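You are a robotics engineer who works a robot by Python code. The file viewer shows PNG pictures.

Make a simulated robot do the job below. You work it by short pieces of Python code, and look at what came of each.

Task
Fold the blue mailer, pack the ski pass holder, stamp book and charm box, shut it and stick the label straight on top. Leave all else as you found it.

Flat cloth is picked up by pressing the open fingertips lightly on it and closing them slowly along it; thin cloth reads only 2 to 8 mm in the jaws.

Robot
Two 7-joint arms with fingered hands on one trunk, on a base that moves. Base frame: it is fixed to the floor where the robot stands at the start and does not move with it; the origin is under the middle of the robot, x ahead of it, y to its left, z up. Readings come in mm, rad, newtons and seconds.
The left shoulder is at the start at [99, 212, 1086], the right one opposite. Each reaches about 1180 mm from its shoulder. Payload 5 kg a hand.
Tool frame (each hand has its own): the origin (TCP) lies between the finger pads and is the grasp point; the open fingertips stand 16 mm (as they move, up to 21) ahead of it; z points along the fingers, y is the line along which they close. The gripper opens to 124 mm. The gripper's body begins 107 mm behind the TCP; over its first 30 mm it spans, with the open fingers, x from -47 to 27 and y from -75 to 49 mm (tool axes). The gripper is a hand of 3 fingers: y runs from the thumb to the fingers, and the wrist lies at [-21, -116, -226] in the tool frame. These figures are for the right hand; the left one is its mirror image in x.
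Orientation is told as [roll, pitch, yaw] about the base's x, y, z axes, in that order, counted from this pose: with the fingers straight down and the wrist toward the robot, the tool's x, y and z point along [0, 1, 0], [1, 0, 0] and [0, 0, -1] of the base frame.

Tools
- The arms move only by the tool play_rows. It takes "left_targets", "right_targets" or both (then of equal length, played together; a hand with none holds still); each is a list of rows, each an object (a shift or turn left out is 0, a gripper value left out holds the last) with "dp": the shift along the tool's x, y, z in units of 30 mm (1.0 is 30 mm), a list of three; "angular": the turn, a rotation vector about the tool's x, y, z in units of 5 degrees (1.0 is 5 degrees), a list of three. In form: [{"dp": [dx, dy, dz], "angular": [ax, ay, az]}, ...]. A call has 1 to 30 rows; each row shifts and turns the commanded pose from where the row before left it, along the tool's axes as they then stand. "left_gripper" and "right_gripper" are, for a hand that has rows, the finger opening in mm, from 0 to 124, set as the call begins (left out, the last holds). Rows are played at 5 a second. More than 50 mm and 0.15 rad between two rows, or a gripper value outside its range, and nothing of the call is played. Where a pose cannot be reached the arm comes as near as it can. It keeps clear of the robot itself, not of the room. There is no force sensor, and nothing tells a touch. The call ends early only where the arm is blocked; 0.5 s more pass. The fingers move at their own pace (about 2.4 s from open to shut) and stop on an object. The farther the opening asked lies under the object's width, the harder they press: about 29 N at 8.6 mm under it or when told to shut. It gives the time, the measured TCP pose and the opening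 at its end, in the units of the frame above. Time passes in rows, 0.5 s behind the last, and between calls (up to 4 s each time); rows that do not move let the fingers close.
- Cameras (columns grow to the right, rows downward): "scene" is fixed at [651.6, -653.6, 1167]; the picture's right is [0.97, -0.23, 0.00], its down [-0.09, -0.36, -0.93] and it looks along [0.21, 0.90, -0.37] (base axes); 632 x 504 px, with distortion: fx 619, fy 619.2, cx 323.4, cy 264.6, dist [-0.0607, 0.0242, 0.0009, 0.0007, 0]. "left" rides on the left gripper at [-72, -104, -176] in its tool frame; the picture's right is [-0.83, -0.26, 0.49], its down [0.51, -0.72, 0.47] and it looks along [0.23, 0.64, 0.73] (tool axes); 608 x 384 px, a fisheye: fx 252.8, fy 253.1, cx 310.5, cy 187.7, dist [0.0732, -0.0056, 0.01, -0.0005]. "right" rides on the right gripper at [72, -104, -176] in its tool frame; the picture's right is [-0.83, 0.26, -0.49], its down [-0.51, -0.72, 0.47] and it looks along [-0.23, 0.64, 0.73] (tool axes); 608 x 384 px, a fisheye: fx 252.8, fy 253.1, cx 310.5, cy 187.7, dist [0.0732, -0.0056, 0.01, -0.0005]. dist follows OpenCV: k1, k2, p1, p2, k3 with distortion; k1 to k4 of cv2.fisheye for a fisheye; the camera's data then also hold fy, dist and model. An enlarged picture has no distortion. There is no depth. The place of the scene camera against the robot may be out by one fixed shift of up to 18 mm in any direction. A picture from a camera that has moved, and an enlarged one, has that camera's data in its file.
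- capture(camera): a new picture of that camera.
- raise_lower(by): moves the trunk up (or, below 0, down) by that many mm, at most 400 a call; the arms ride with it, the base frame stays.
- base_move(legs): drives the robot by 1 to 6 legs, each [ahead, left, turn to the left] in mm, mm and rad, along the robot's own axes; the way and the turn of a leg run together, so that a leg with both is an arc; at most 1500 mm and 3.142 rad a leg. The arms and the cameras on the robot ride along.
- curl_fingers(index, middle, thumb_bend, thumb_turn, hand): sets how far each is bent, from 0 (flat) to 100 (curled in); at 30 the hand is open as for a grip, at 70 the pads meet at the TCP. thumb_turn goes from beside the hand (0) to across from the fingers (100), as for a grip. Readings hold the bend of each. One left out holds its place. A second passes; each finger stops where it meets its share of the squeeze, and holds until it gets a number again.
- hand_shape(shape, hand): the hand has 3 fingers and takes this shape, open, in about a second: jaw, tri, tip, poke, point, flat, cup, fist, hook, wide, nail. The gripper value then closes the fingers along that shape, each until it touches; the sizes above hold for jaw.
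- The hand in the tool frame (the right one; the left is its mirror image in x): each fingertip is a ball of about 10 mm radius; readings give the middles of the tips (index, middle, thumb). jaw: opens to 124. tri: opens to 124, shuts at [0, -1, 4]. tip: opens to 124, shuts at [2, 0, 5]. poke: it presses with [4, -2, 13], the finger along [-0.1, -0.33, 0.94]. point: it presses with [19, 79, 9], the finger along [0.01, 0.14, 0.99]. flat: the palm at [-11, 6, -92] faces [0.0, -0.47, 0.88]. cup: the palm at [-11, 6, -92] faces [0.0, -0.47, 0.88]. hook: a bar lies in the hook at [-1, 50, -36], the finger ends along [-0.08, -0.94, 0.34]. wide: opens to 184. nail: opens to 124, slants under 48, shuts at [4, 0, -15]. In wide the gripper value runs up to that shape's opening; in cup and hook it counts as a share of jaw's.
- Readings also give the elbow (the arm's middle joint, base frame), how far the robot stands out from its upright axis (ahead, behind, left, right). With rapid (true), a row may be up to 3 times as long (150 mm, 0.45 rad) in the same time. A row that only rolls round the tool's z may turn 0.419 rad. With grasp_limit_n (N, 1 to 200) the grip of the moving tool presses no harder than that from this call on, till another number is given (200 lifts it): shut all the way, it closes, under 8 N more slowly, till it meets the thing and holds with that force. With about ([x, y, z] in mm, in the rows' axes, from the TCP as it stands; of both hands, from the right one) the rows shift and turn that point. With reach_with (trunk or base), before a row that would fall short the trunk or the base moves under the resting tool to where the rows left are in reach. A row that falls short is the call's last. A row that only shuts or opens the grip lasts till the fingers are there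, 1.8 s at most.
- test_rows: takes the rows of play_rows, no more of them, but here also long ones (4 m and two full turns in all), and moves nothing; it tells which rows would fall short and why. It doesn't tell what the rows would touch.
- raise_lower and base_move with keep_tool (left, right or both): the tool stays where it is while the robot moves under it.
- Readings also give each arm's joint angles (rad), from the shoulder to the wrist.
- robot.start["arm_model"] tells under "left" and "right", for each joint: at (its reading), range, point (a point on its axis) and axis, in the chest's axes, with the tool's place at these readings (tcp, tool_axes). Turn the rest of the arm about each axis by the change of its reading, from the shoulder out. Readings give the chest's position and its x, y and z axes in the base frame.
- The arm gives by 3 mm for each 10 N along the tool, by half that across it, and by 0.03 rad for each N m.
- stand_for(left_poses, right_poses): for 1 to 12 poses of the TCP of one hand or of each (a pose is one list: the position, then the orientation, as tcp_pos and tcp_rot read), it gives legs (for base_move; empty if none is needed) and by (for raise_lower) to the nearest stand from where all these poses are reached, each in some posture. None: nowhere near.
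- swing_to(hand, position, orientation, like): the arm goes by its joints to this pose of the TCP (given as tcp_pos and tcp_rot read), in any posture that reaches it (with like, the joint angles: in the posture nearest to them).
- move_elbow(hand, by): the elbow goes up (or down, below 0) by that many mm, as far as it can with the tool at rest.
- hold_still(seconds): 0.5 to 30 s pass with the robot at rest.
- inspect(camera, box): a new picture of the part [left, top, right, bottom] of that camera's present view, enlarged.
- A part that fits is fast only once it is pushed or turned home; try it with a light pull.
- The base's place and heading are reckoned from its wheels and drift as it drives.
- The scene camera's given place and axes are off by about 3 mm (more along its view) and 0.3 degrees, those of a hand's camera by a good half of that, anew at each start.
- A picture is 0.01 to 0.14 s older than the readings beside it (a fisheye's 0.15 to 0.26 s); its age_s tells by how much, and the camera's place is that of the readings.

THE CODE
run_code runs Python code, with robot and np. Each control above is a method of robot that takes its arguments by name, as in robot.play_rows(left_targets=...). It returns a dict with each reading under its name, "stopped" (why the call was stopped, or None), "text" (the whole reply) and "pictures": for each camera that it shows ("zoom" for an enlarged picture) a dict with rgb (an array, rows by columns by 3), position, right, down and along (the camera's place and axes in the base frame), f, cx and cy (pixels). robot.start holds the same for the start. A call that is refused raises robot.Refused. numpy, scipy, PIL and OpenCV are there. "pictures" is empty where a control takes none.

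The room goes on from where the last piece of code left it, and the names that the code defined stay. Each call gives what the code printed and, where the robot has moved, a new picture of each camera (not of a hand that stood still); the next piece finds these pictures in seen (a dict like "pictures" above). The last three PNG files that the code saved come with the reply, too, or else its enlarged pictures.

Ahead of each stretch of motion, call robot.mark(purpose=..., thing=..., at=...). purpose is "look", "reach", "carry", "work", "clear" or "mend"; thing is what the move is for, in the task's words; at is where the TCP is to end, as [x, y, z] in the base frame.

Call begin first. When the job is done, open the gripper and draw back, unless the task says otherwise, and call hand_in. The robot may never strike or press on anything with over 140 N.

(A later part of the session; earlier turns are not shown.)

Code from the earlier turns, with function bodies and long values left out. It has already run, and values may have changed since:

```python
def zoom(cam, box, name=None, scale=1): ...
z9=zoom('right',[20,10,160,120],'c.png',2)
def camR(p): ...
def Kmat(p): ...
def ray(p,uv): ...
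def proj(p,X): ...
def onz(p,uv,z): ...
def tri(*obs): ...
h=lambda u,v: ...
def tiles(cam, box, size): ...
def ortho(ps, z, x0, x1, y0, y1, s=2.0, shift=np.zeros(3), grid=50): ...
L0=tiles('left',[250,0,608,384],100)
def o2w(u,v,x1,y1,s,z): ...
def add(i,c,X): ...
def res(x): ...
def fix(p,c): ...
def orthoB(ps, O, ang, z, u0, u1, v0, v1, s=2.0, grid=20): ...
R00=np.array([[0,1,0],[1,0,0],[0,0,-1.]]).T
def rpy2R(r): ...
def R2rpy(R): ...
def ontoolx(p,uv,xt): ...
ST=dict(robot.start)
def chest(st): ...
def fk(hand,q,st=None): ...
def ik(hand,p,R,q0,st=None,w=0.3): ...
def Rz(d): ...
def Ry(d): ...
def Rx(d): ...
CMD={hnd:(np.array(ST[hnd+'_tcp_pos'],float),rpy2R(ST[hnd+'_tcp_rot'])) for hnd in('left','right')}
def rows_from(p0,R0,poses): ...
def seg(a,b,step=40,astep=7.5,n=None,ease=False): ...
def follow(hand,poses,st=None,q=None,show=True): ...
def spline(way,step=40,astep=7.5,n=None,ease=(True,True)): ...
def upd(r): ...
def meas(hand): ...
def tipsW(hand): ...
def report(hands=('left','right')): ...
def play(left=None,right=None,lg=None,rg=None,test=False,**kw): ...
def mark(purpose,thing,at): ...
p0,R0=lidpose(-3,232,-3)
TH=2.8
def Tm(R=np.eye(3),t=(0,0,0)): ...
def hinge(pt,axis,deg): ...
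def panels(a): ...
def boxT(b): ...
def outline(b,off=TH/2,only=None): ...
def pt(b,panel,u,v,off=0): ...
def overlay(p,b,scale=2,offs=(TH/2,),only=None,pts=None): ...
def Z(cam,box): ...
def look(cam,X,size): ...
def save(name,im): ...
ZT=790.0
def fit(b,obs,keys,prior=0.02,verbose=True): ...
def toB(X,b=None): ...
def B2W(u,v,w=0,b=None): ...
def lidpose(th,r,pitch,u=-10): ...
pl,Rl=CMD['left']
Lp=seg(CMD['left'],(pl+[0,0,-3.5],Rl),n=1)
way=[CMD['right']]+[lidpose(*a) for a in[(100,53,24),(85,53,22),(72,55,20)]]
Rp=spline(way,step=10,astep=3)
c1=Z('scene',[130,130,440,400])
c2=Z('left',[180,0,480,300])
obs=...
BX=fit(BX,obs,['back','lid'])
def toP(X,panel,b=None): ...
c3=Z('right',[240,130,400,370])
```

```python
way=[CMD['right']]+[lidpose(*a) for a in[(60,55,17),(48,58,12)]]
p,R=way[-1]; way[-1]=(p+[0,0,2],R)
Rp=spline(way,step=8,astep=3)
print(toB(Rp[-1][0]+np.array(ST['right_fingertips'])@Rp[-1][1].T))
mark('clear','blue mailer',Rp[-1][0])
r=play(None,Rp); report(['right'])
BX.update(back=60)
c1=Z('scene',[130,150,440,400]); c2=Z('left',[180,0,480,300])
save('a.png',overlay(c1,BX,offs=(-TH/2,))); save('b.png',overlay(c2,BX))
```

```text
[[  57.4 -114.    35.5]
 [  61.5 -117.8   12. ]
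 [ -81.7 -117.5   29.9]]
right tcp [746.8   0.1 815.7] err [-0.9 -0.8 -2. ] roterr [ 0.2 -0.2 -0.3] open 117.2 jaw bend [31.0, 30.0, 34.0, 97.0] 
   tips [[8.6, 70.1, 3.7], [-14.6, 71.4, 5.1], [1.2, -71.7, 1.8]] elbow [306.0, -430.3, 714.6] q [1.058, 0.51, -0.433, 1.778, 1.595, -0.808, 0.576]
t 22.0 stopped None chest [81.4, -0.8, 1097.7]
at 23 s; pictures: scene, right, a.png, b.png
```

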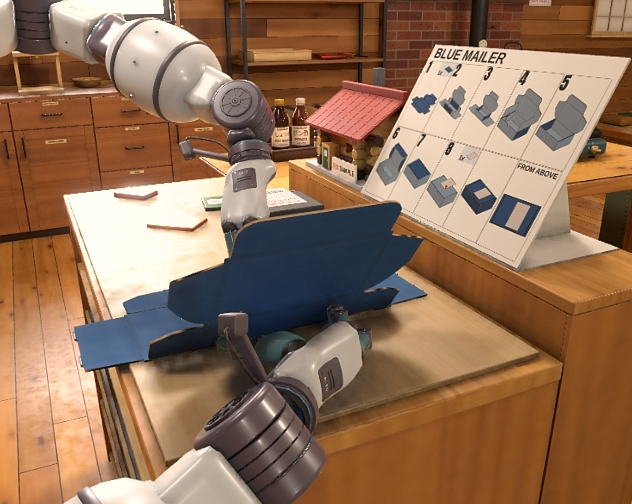

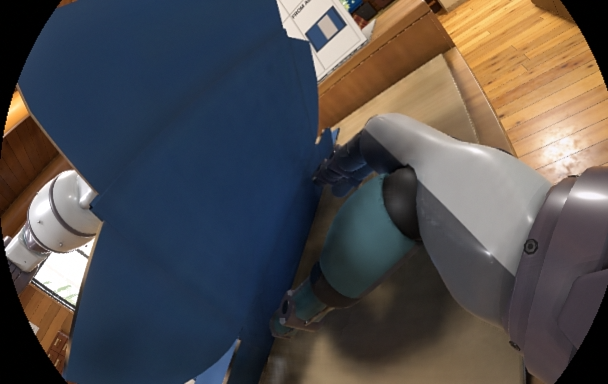

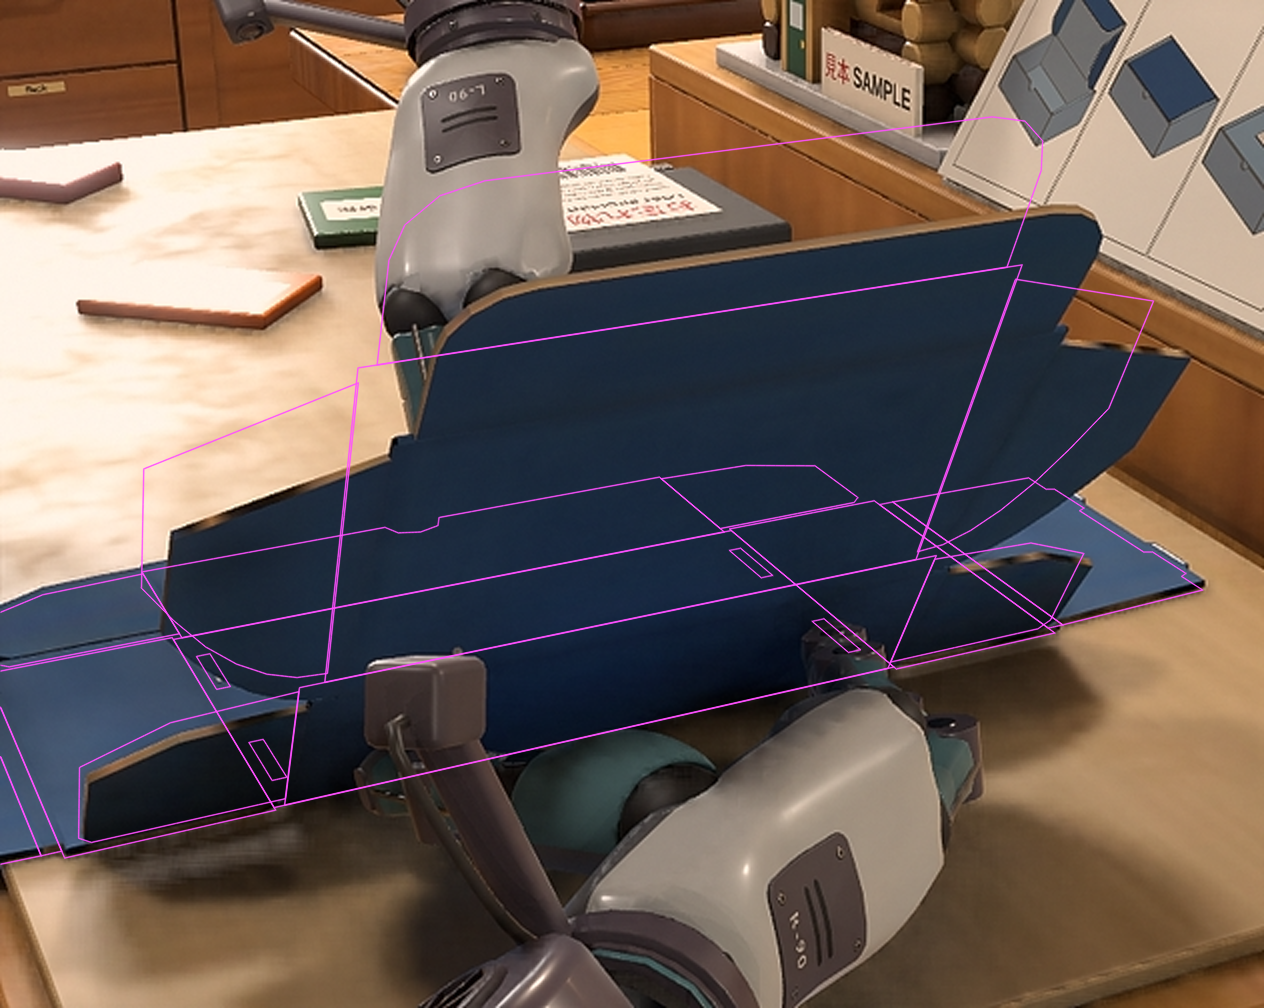

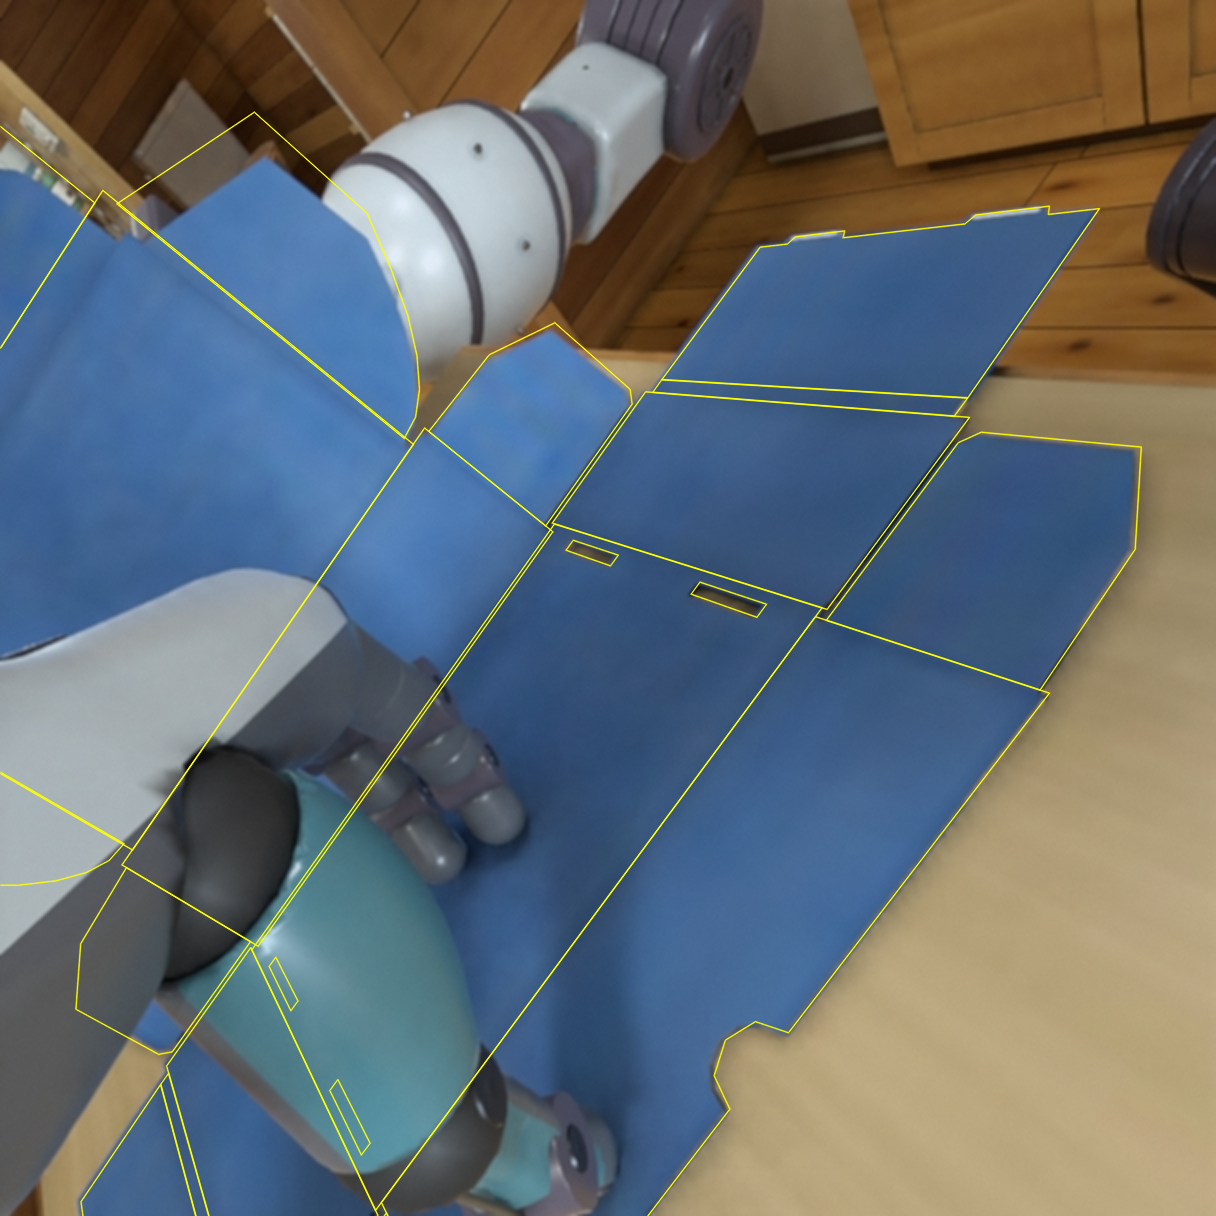

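```python
obs=[(c1,'wR',-151,-233.5,-1,(172,534)),(c1,'wR',-151,-187,-1,(161,632)),(c1,'wL',151,-233.5,-1,(1189,358)),(c1,'wL',151,-187,-1,(1136,449)),(c1,'beL',167.3,-111.7,-1,(1091,567)),(c1,'beR',-167.3,-111.7,-1,(87,783)),(c2,'beR',-167.3,-111.7,1,(553,331)),(c2,'wR',-151,-233.5,1,(266,156))]
BX=fit(BX,obs,['back','lid'])
print(toP(tipsW('right'),'back'))
c3=Z('right',[285,140,365,220]); save('a.png',overlay(c3,None,1.5))
```

```text
{'back': 52.7, 'lid': 2.2} res [2.2 2.  0.5 1.6 0.2 1.  0.9 0.6]
[[  59.  -123.6  -17.8]
 [  60.4 -107.4  -34.4]
 [ -82.8 -119.3  -24.5]]
at 25 s; pictures: a.png
```

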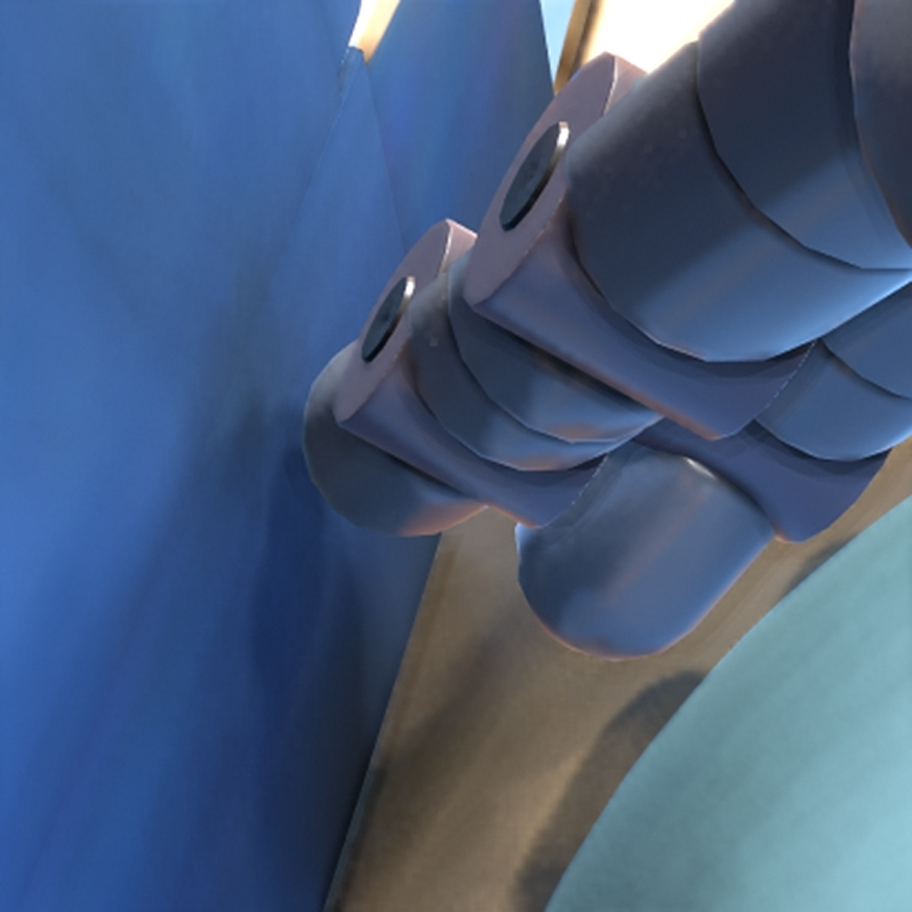

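```python
d1=Z('scene',[135,265,240,365]); d2=Z('left',[240,30,360,150]); d3=Z('right',[40,170,270,384])
on=['beR','wR','lid','tuck','back']
save('a.png',overlay(d1,BX,offs=(-TH/2,),only=on)); save('b.png',overlay(d2,BX,only=on)); save('c.png',overlay(d3,BX,offs=(-TH/2,),only=on))
```

```text
at 28 s; pictures: a.png, b.png, c.png
```

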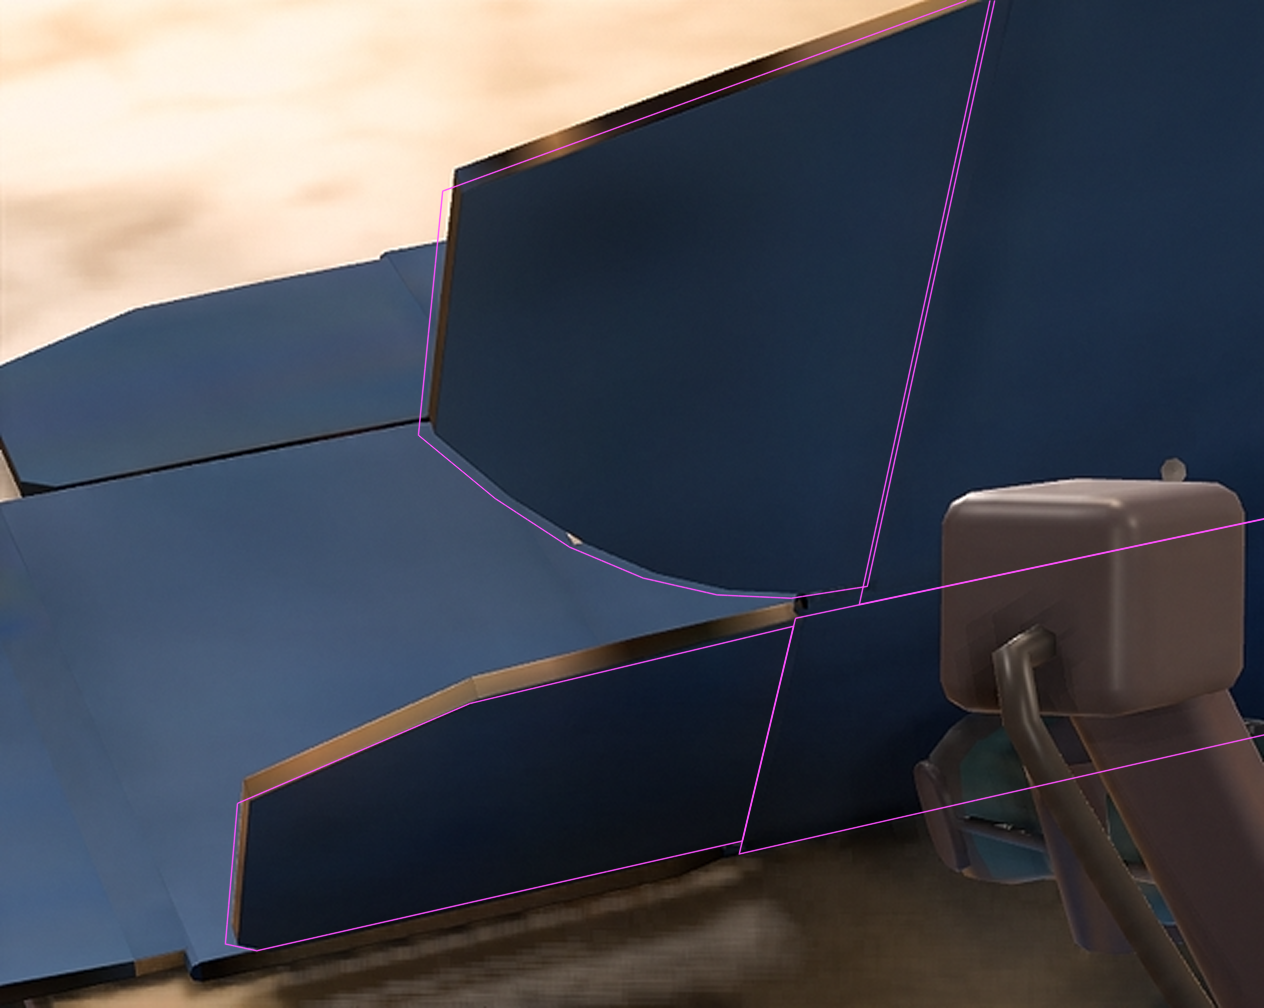

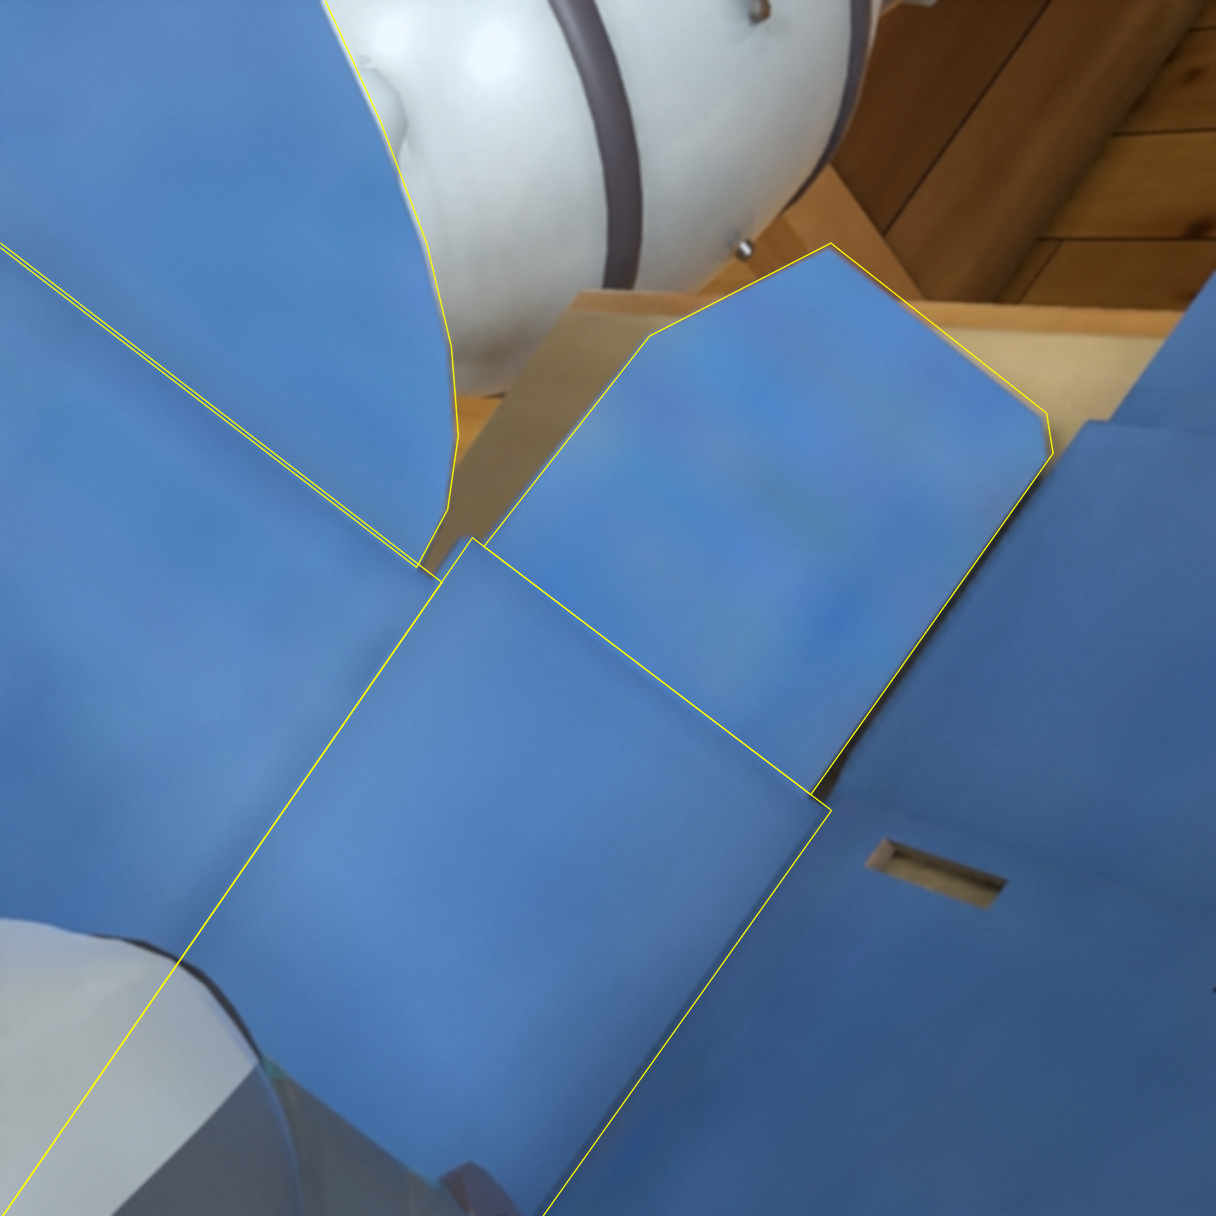

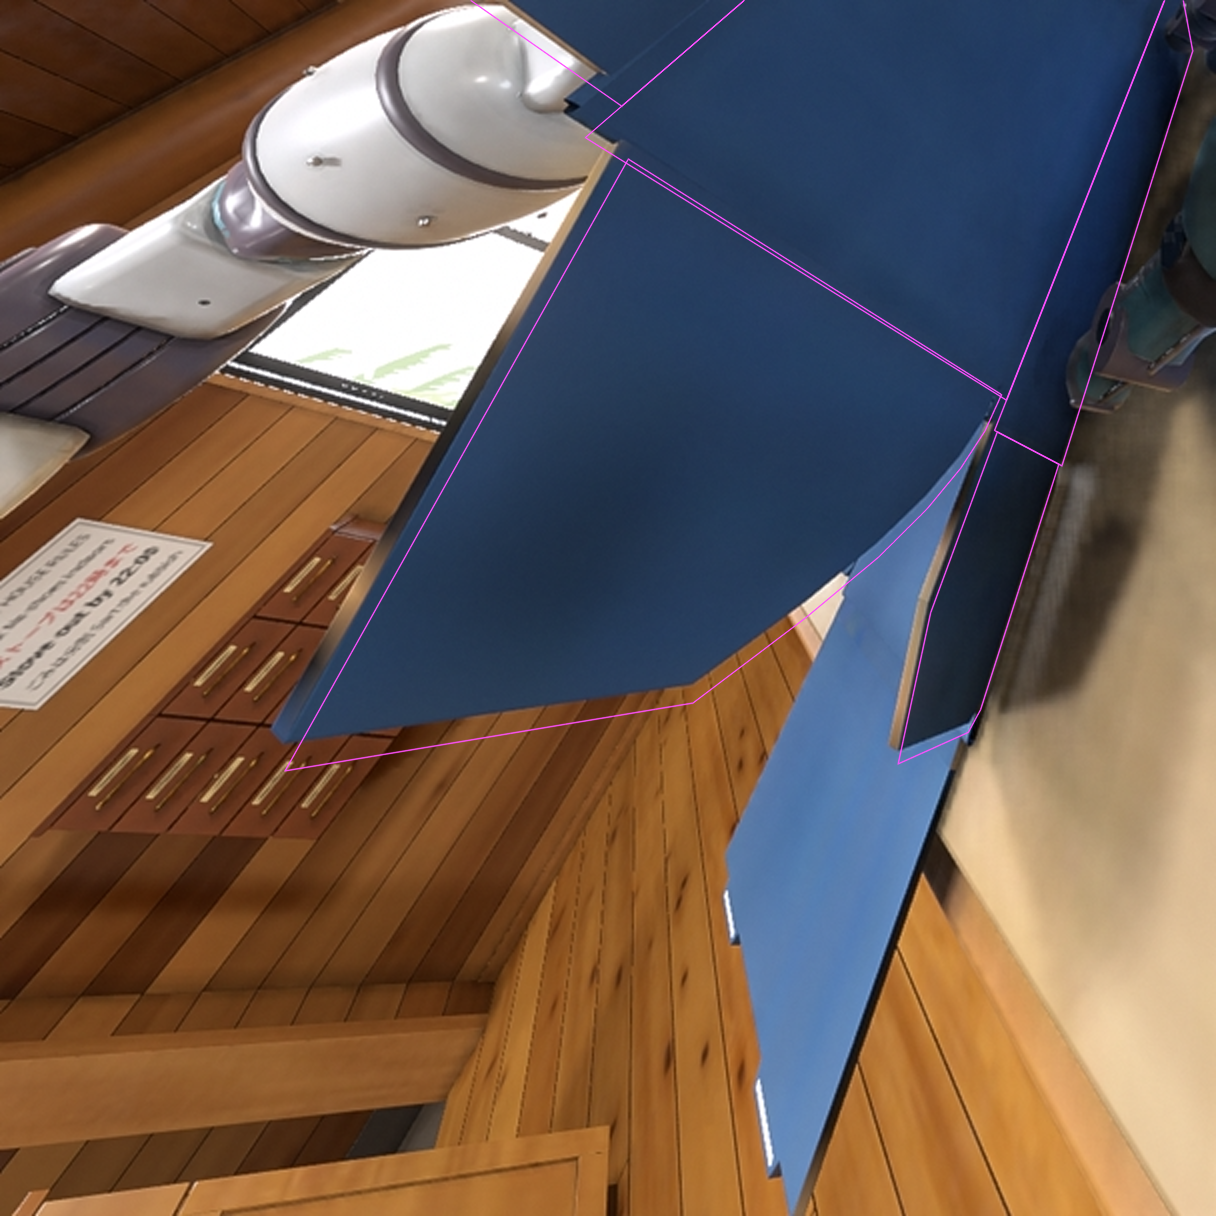

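```python
obs=[(d1,'beR',-167.3,-111.7,-1,(249,800)),(d1,'beR',-167.3,-111.7,1,(244,780)),(d1,'beR',-142,-124.8,-1,(478,699)),(d1,'beR',-142,-124.8,1,(472,677)),(d1,'beR',-167.3,-73.7,-1,(238,943)),
(d1,'wR',-151,-233.5,-1,(461,191)),(d1,'wR',-151,-233.5,1,(455,170)),(d1,'wR',-151,-187,-1,(436,432)),
(d2,'beR',-167.3,-111.7,1,(829,247)),(d2,'beR',-142,-124.8,1,(651,338)),(d2,'beR',-167.3,-73.7,1,(1042,414)),
(d3,'wR',-151,-233.5,-1,(287,744)),(d3,'wR',-151,-187,-1,(692,685)),(d3,'beR',-167.3,-111.7,-1,(900,749)),(d3,'wR',-97,-252.5,-1,(617,148)),(c2,'wR',-151,-233.5,1,(266,156))]
for keys in(['x','y','z','back','lid'],['x','y','z','back','lid','wR','beR']):
    fit(BX,obs,keys)
for a,b in(((d1,(249,800)),(d3,(900,749))),((d1,(244,780)),(d2,(829,247))),((d1,(461,191)),(d3,(287,744))),((d1,(436,432)),(d3,(692,685))),((d1,(455,170)),(c2,(266,156)))):
    X,e=tri((a[0],h(*a[1])),(b[0],h(*b[1]))); Y=toB(X)[0]; print(Y,e,np.degrees(np.arctan2(Y[2],-66-Y[1])),np.hypot(Y[2],66+Y[1]))
```

```text
{'x': 731.6, 'y': 119.8, 'z': 789.9, 'back': 53.2, 'lid': 1.8} res [0.3 0.5 0.2 0.2 0.3 0.9 1.1 0.8 0.5 1.1 0.8 1.1 1.1 0.8 1.7 0.7]
{'x': 731.1, 'y': 122.0, 'z': 791.5, 'back': 52.4, 'lid': 3.0, 'wR': -3.1, 'beR': -2.2} res [0.1 0.3 0.6 0.5 0.5 0.7 1.  0.5 0.6 0.9 0.7 1.1 1.4 0.9 0.4 0.7]
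[-165.7  -93.1   35. ] [0.3 0.3] 52.23790492334008 44.22945738548384
[-166.3  -92.4   37. ] [0.4 0.4] 54.55946084346999 45.47340709244436
[-149.3 -167.3  135.8] [0.5 0.5] 53.274312712162484 169.3874573554025
[-149.2 -140.2   98. ] [0.6 0.6] 52.89532124105432 122.93466244687859
[-149.8 -163.   136.1] [0.7 0.7] 54.51830557061909 167.09417170333
at 28 s; pictures: none, as the robot has not moved
```

```python
BX.update(x=731.0,y=119.8,back=53,lid=1.5)
def lidpose(th,r,pitch,u=-6,off=13):
    t=np.radians(th); v=-66-r*np.cos(t)-off*np.sin(t); w=r*np.sin(t)-off*np.cos(t)-1.4
    R=Rz(BX['yaw'])@Rx(90-pitch)@R00
    return B2W(u,v,w)-R@np.array([8,0,4]),R
ths=[54,64,76,88,100,110,118,124,128,133,139,145,150]
def pit(th): return np.interp(th,[50,72,90,116,150,175],[14,20,22,30,62,86])
Rp=[lidpose(t,np.interp(t,[50,100,124,150],[58,58,55,52]),pit(t)) for t in ths]
pl,Rl=CMD['left']; V=Rz(BX['yaw'])[:,1]; U=Rz(BX['yaw'])[:,0]
Lp=[(pl,Rl)]*8+[(pl+[0,0,10]+3*V,Rl),(pl+[0,0,20]+35*V-5*U,Rl),(pl+[0,0,30]+80*V-14*U,Rl),(pl+[0,0,40]+125*V-24*U,Rl),(pl+[0,0,46]+168*V-33*U,Rl),(pl+[0,0,50]+198*V-38*U,Rl),(pl+[0,0,50]+208*V-40*U,Rl)]
play(Lp,Rp,test=True)
mark('work','blue mailer',Rp[-1][0])
r=play(Lp,Rp); report()
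BX.update(back=148)
c1=Z('scene',[60,150,440,420]); c2=Z('left',[230,20,480,270])
save('a.png',overlay(c1,BX,offs=(-TH/2,))); save('b.png',overlay(c2,BX))
```

```text
every row is in reach
left fingertips at the last pose, as now bent (base frame): [[634.0, 333.0, 845.0], [658.0, 329.0, 849.0], [661.0, 431.0, 847.0]]
right fingertips at the last pose, as now bent (base frame): [[799.0, 109.0, 826.0], [805.0, 89.0, 814.0], [662.0, 68.0, 823.0]]
left tcp [651.6 380.8 851.6] err [0.2 0.7 0.4] roterr [-0. -0. -0.] open 79.2 jaw bend [45.0, 44.0, 45.0, 99.0] 
   tips [[-9.1, 49.4, 4.8], [15.4, 50.1, 5.0], [0.6, -51.3, 3.2]] elbow [252.2, 659.2, 1153.5] q [-0.384, 1.869, 0.874, 1.798, 2.351, -1.122, -1.553]
right tcp [732.2  82.5 823.9] err [-1.2 -0.5 -1.7] roterr [ 0.   0.1 -0.2] open 116.1 jaw bend [30.0, 30.0, 34.0, 97.0] 
   tips [[8.7, 71.3, 4.2], [-14.6, 71.4, 5.1], [1.2, -71.7, 1.8]] elbow [445.1, -408.2, 817.0] q [1.492, 0.478, -0.85, 1.96, 0.819, -1.311, 1.028]
t 34.7 stopped None chest [83.2, 0.4, 1098.3]
at 36 s; pictures: scene, right, left, a.png, b.png
```

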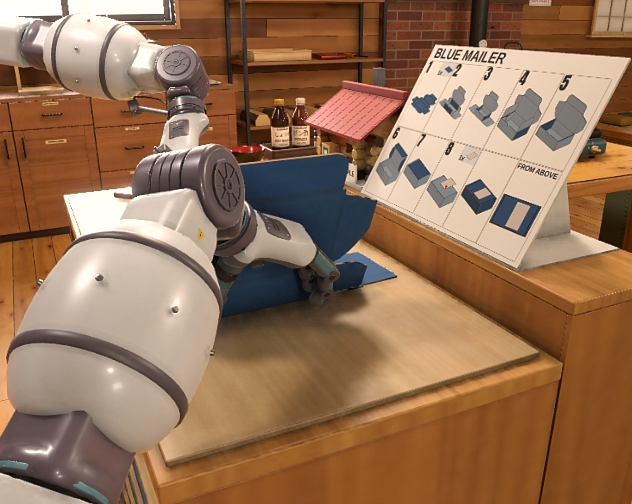

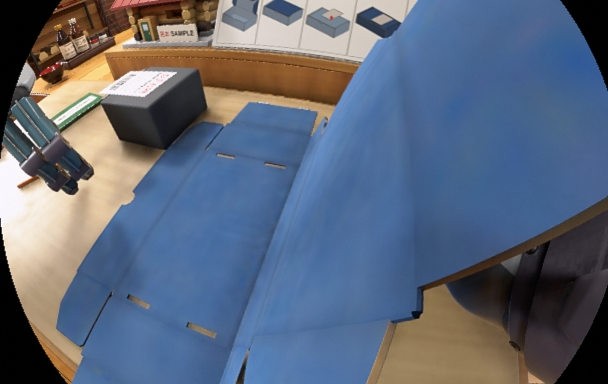

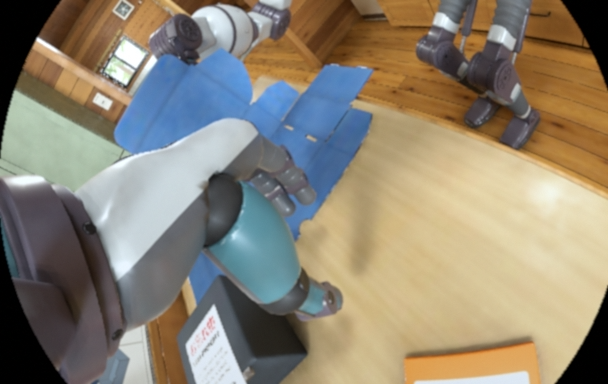

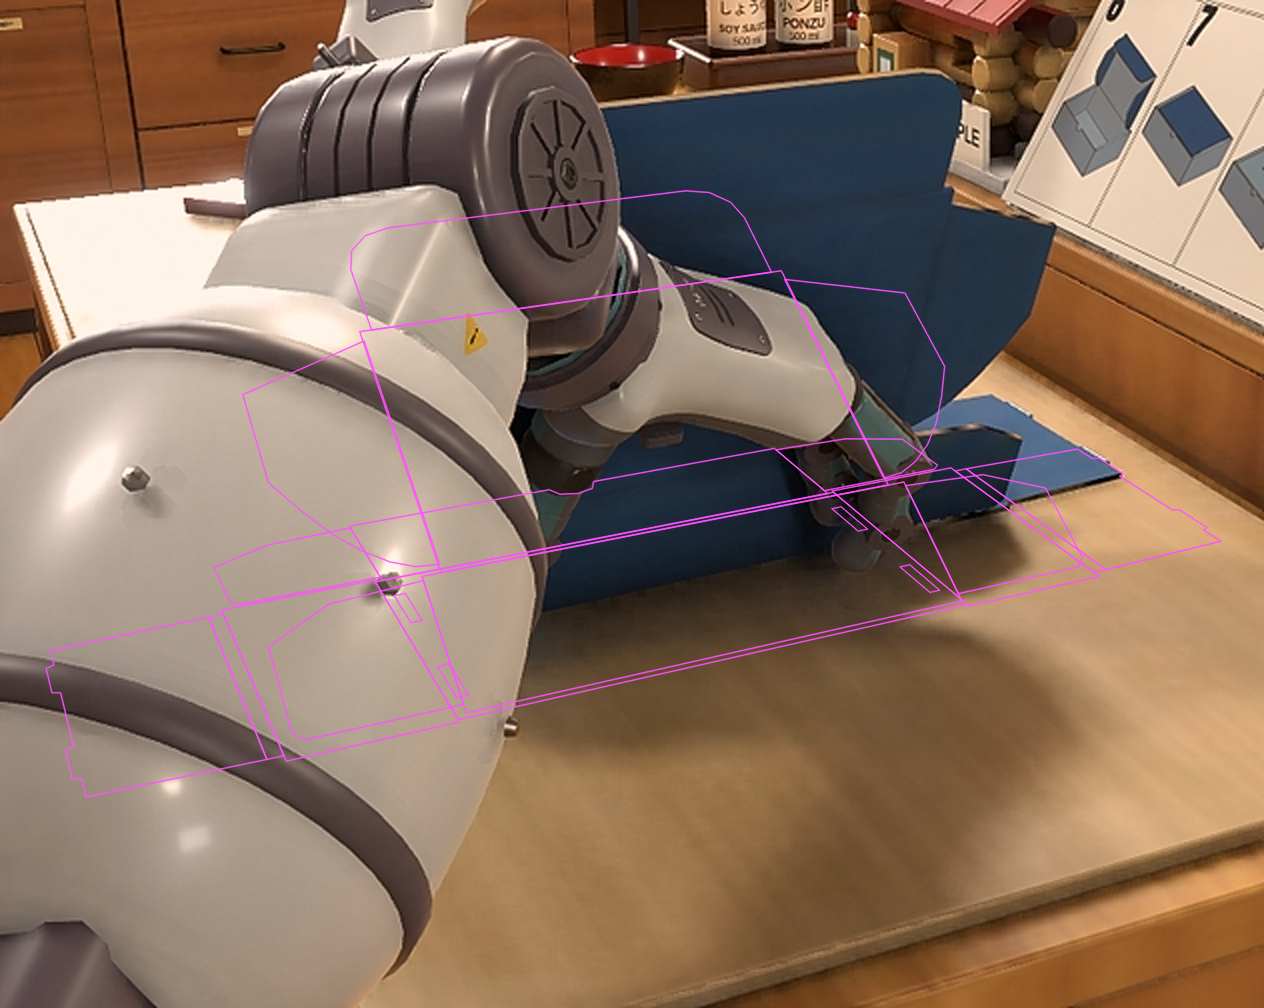

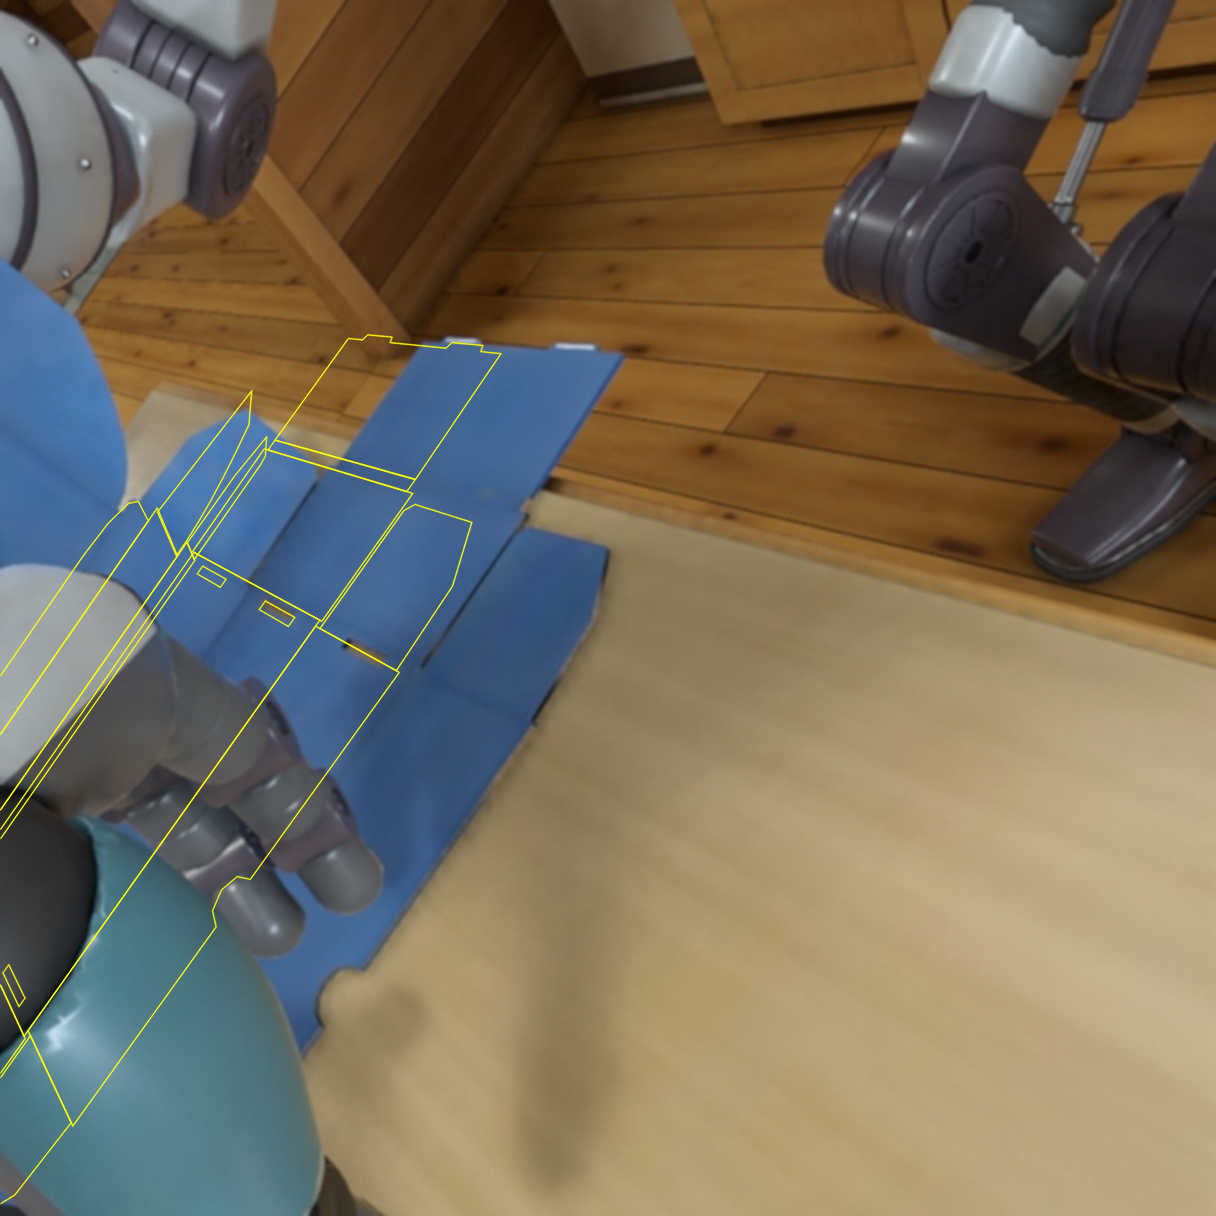

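```python
c3=Z('right',[40,40,360,384])
BX.update(x=712,y=205,back=62,lid=0)
save('a.png',overlay(c3,BX))
```

```text
at 38 s; pictures: a.png
```

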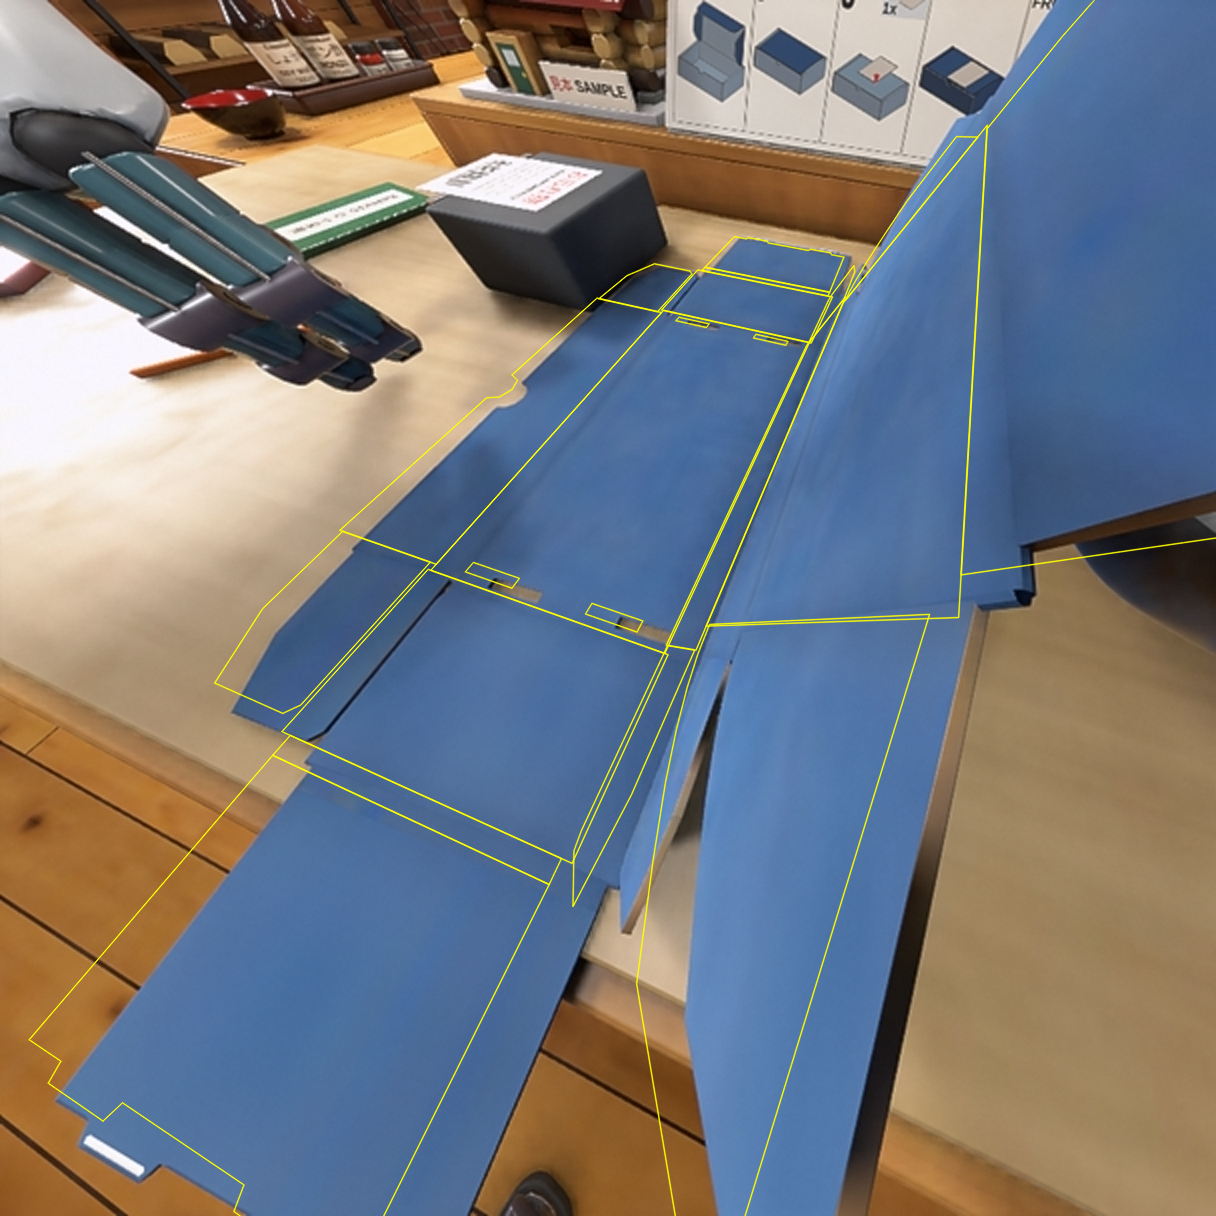

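```python
obs=[(c3,'feR',-167.3,111.7,1,(232,712)),(c3,'iR',-239,61,1,(55,1100)),(c3,'front',-105,129,1,(353,548)),(c3,'iL',239,-61,1,(851,257)),(c3,'beR',-167.3,-111.7,1,(622,930)),(c3,'wR',-97,-252.5,1,(975,608)),(c3,'wR',-151,-187,1,(686,1025)),
(c2,'iR',-239,61,1,(623,353)),(c2,'feR',-167.3,111.7,1,(607,548)),(c2,'front',-105,129,1,(535,719)),(c2,'beR',-167.3,-111.7,1,(248,410)),
(c1,'wL',151,-233.5,-1,(1055,229)),(c1,'wL',151,-187,-1,(1031,316)),(c1,'beL',167.3,-111.7,-1,(1022,440)),(c1,'iL',239,-61,1,(1122,473))]
BX=fit(BX,obs,['x','y','z','yaw','back','lid'])
print(toP(tipsW('right'),'back'))
Rn=[fix(p,'right') for p in tiles('right',[80,55,230,160],75)]
a=ortho([fix(p,'right') for p in R0],787.2,700,950,250,500,2.5); b=ortho(Rn,787.2,700,950,250,500,2.5)
save('a.png',np.hstack([a,b]))
```

```text
{'x': 712.2, 'y': 190.5, 'z': 790.3, 'yaw': 14.6, 'back': 65.6, 'lid': 1.1} res [1.  0.5 1.3 1.5 1.1 0.1 0.  0.7 0.6 1.9 0.2 1.7 0.4 0.9 0.4]
[[  63.6 -112.9  -18.2]
 [  63.1 -110.5  -41.4]
 [ -79.5 -113.4  -21.9]]
Traceback (most recent call last):
  File "code30", line 8, in <module>
    a=ortho([fix(p,'right') for p in R0],787.2,700,950,250,500,2.5); b=ortho(Rn,787.2,700,950,250,500,2.5)
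             ~~~^^^^^^^^^^^
  File "code9", line 32, in fix
    q=dict(p); R=camR(p)
TypeError: cannot convert dictionary update sequence element #0 to a sequence
at 41 s; pictures: 115_zoom.png, 116_zoom.png, 117_zoom.png
```

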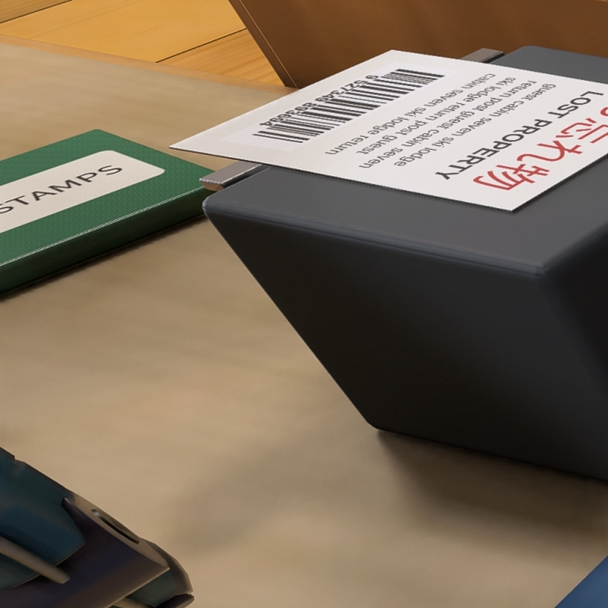

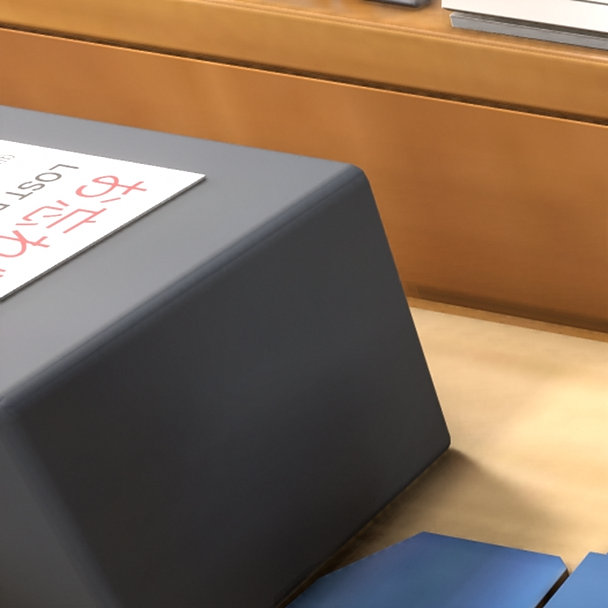

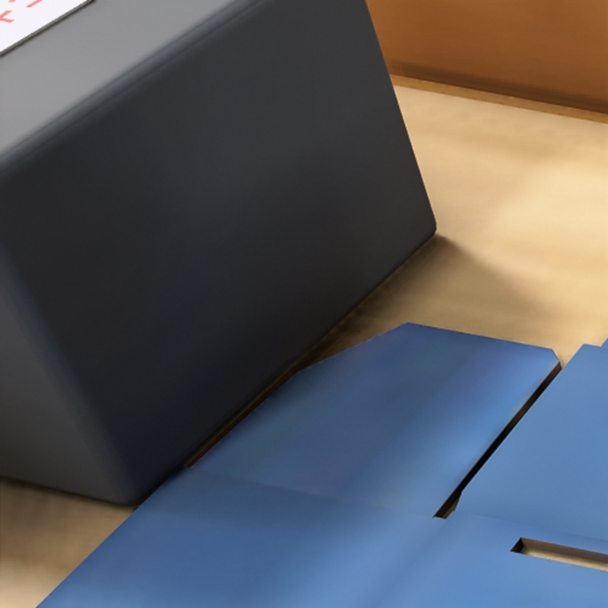

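```python
zs=fix(z9,'right'); zn=Z('right',[90,55,215,160])
LL=[fix(p,'left') for p in L0]
for uv in[(191,790),(400,738),(745,908),(627,977),(410,1060),(725,1172),(858,1055),(672,1040),(840,935)]:
    print(uv,onz(zs,h(*uv),787.2)[0],onz(zs,h(*uv),862)[0])
a=[ortho(P,862,720,900,320,520,3,grid=20) for P in([zs],[zn],LL)]
b=[ortho(P,787.2,720,900,320,520,3,grid=20) for P in([zs],[zn],LL)]
save('a.png',np.vstack([np.hstack(a),np.hstack(b)]))
```

```text
(191, 790) [808.8 593.6 787.2] [756.5 482.  862. ]
(400, 738) [903.5 615.9 787.2] [830.7 499.4 862. ]
(745, 908) [936.5 475.2 787.2] [856.6 389.1 862. ]
(627, 977) [844.  453.8 787.2] [784.1 372.3 862. ]
(410, 1060) [744.1 445.  787.2] [705.8 365.5 862. ]
(725, 1172) [770.5 342.4 787.2] [726.5 285.  862. ]
(858, 1055) [882.7 366.7 787.2] [814.4 304.1 862. ]
(672, 1040) [823.5 413.8 787.2] [768. 341. 862.]
(840, 935) [963.2 440.9 787.2] [877.5 362.2 862. ]
at 43 s; pictures: a.png
```

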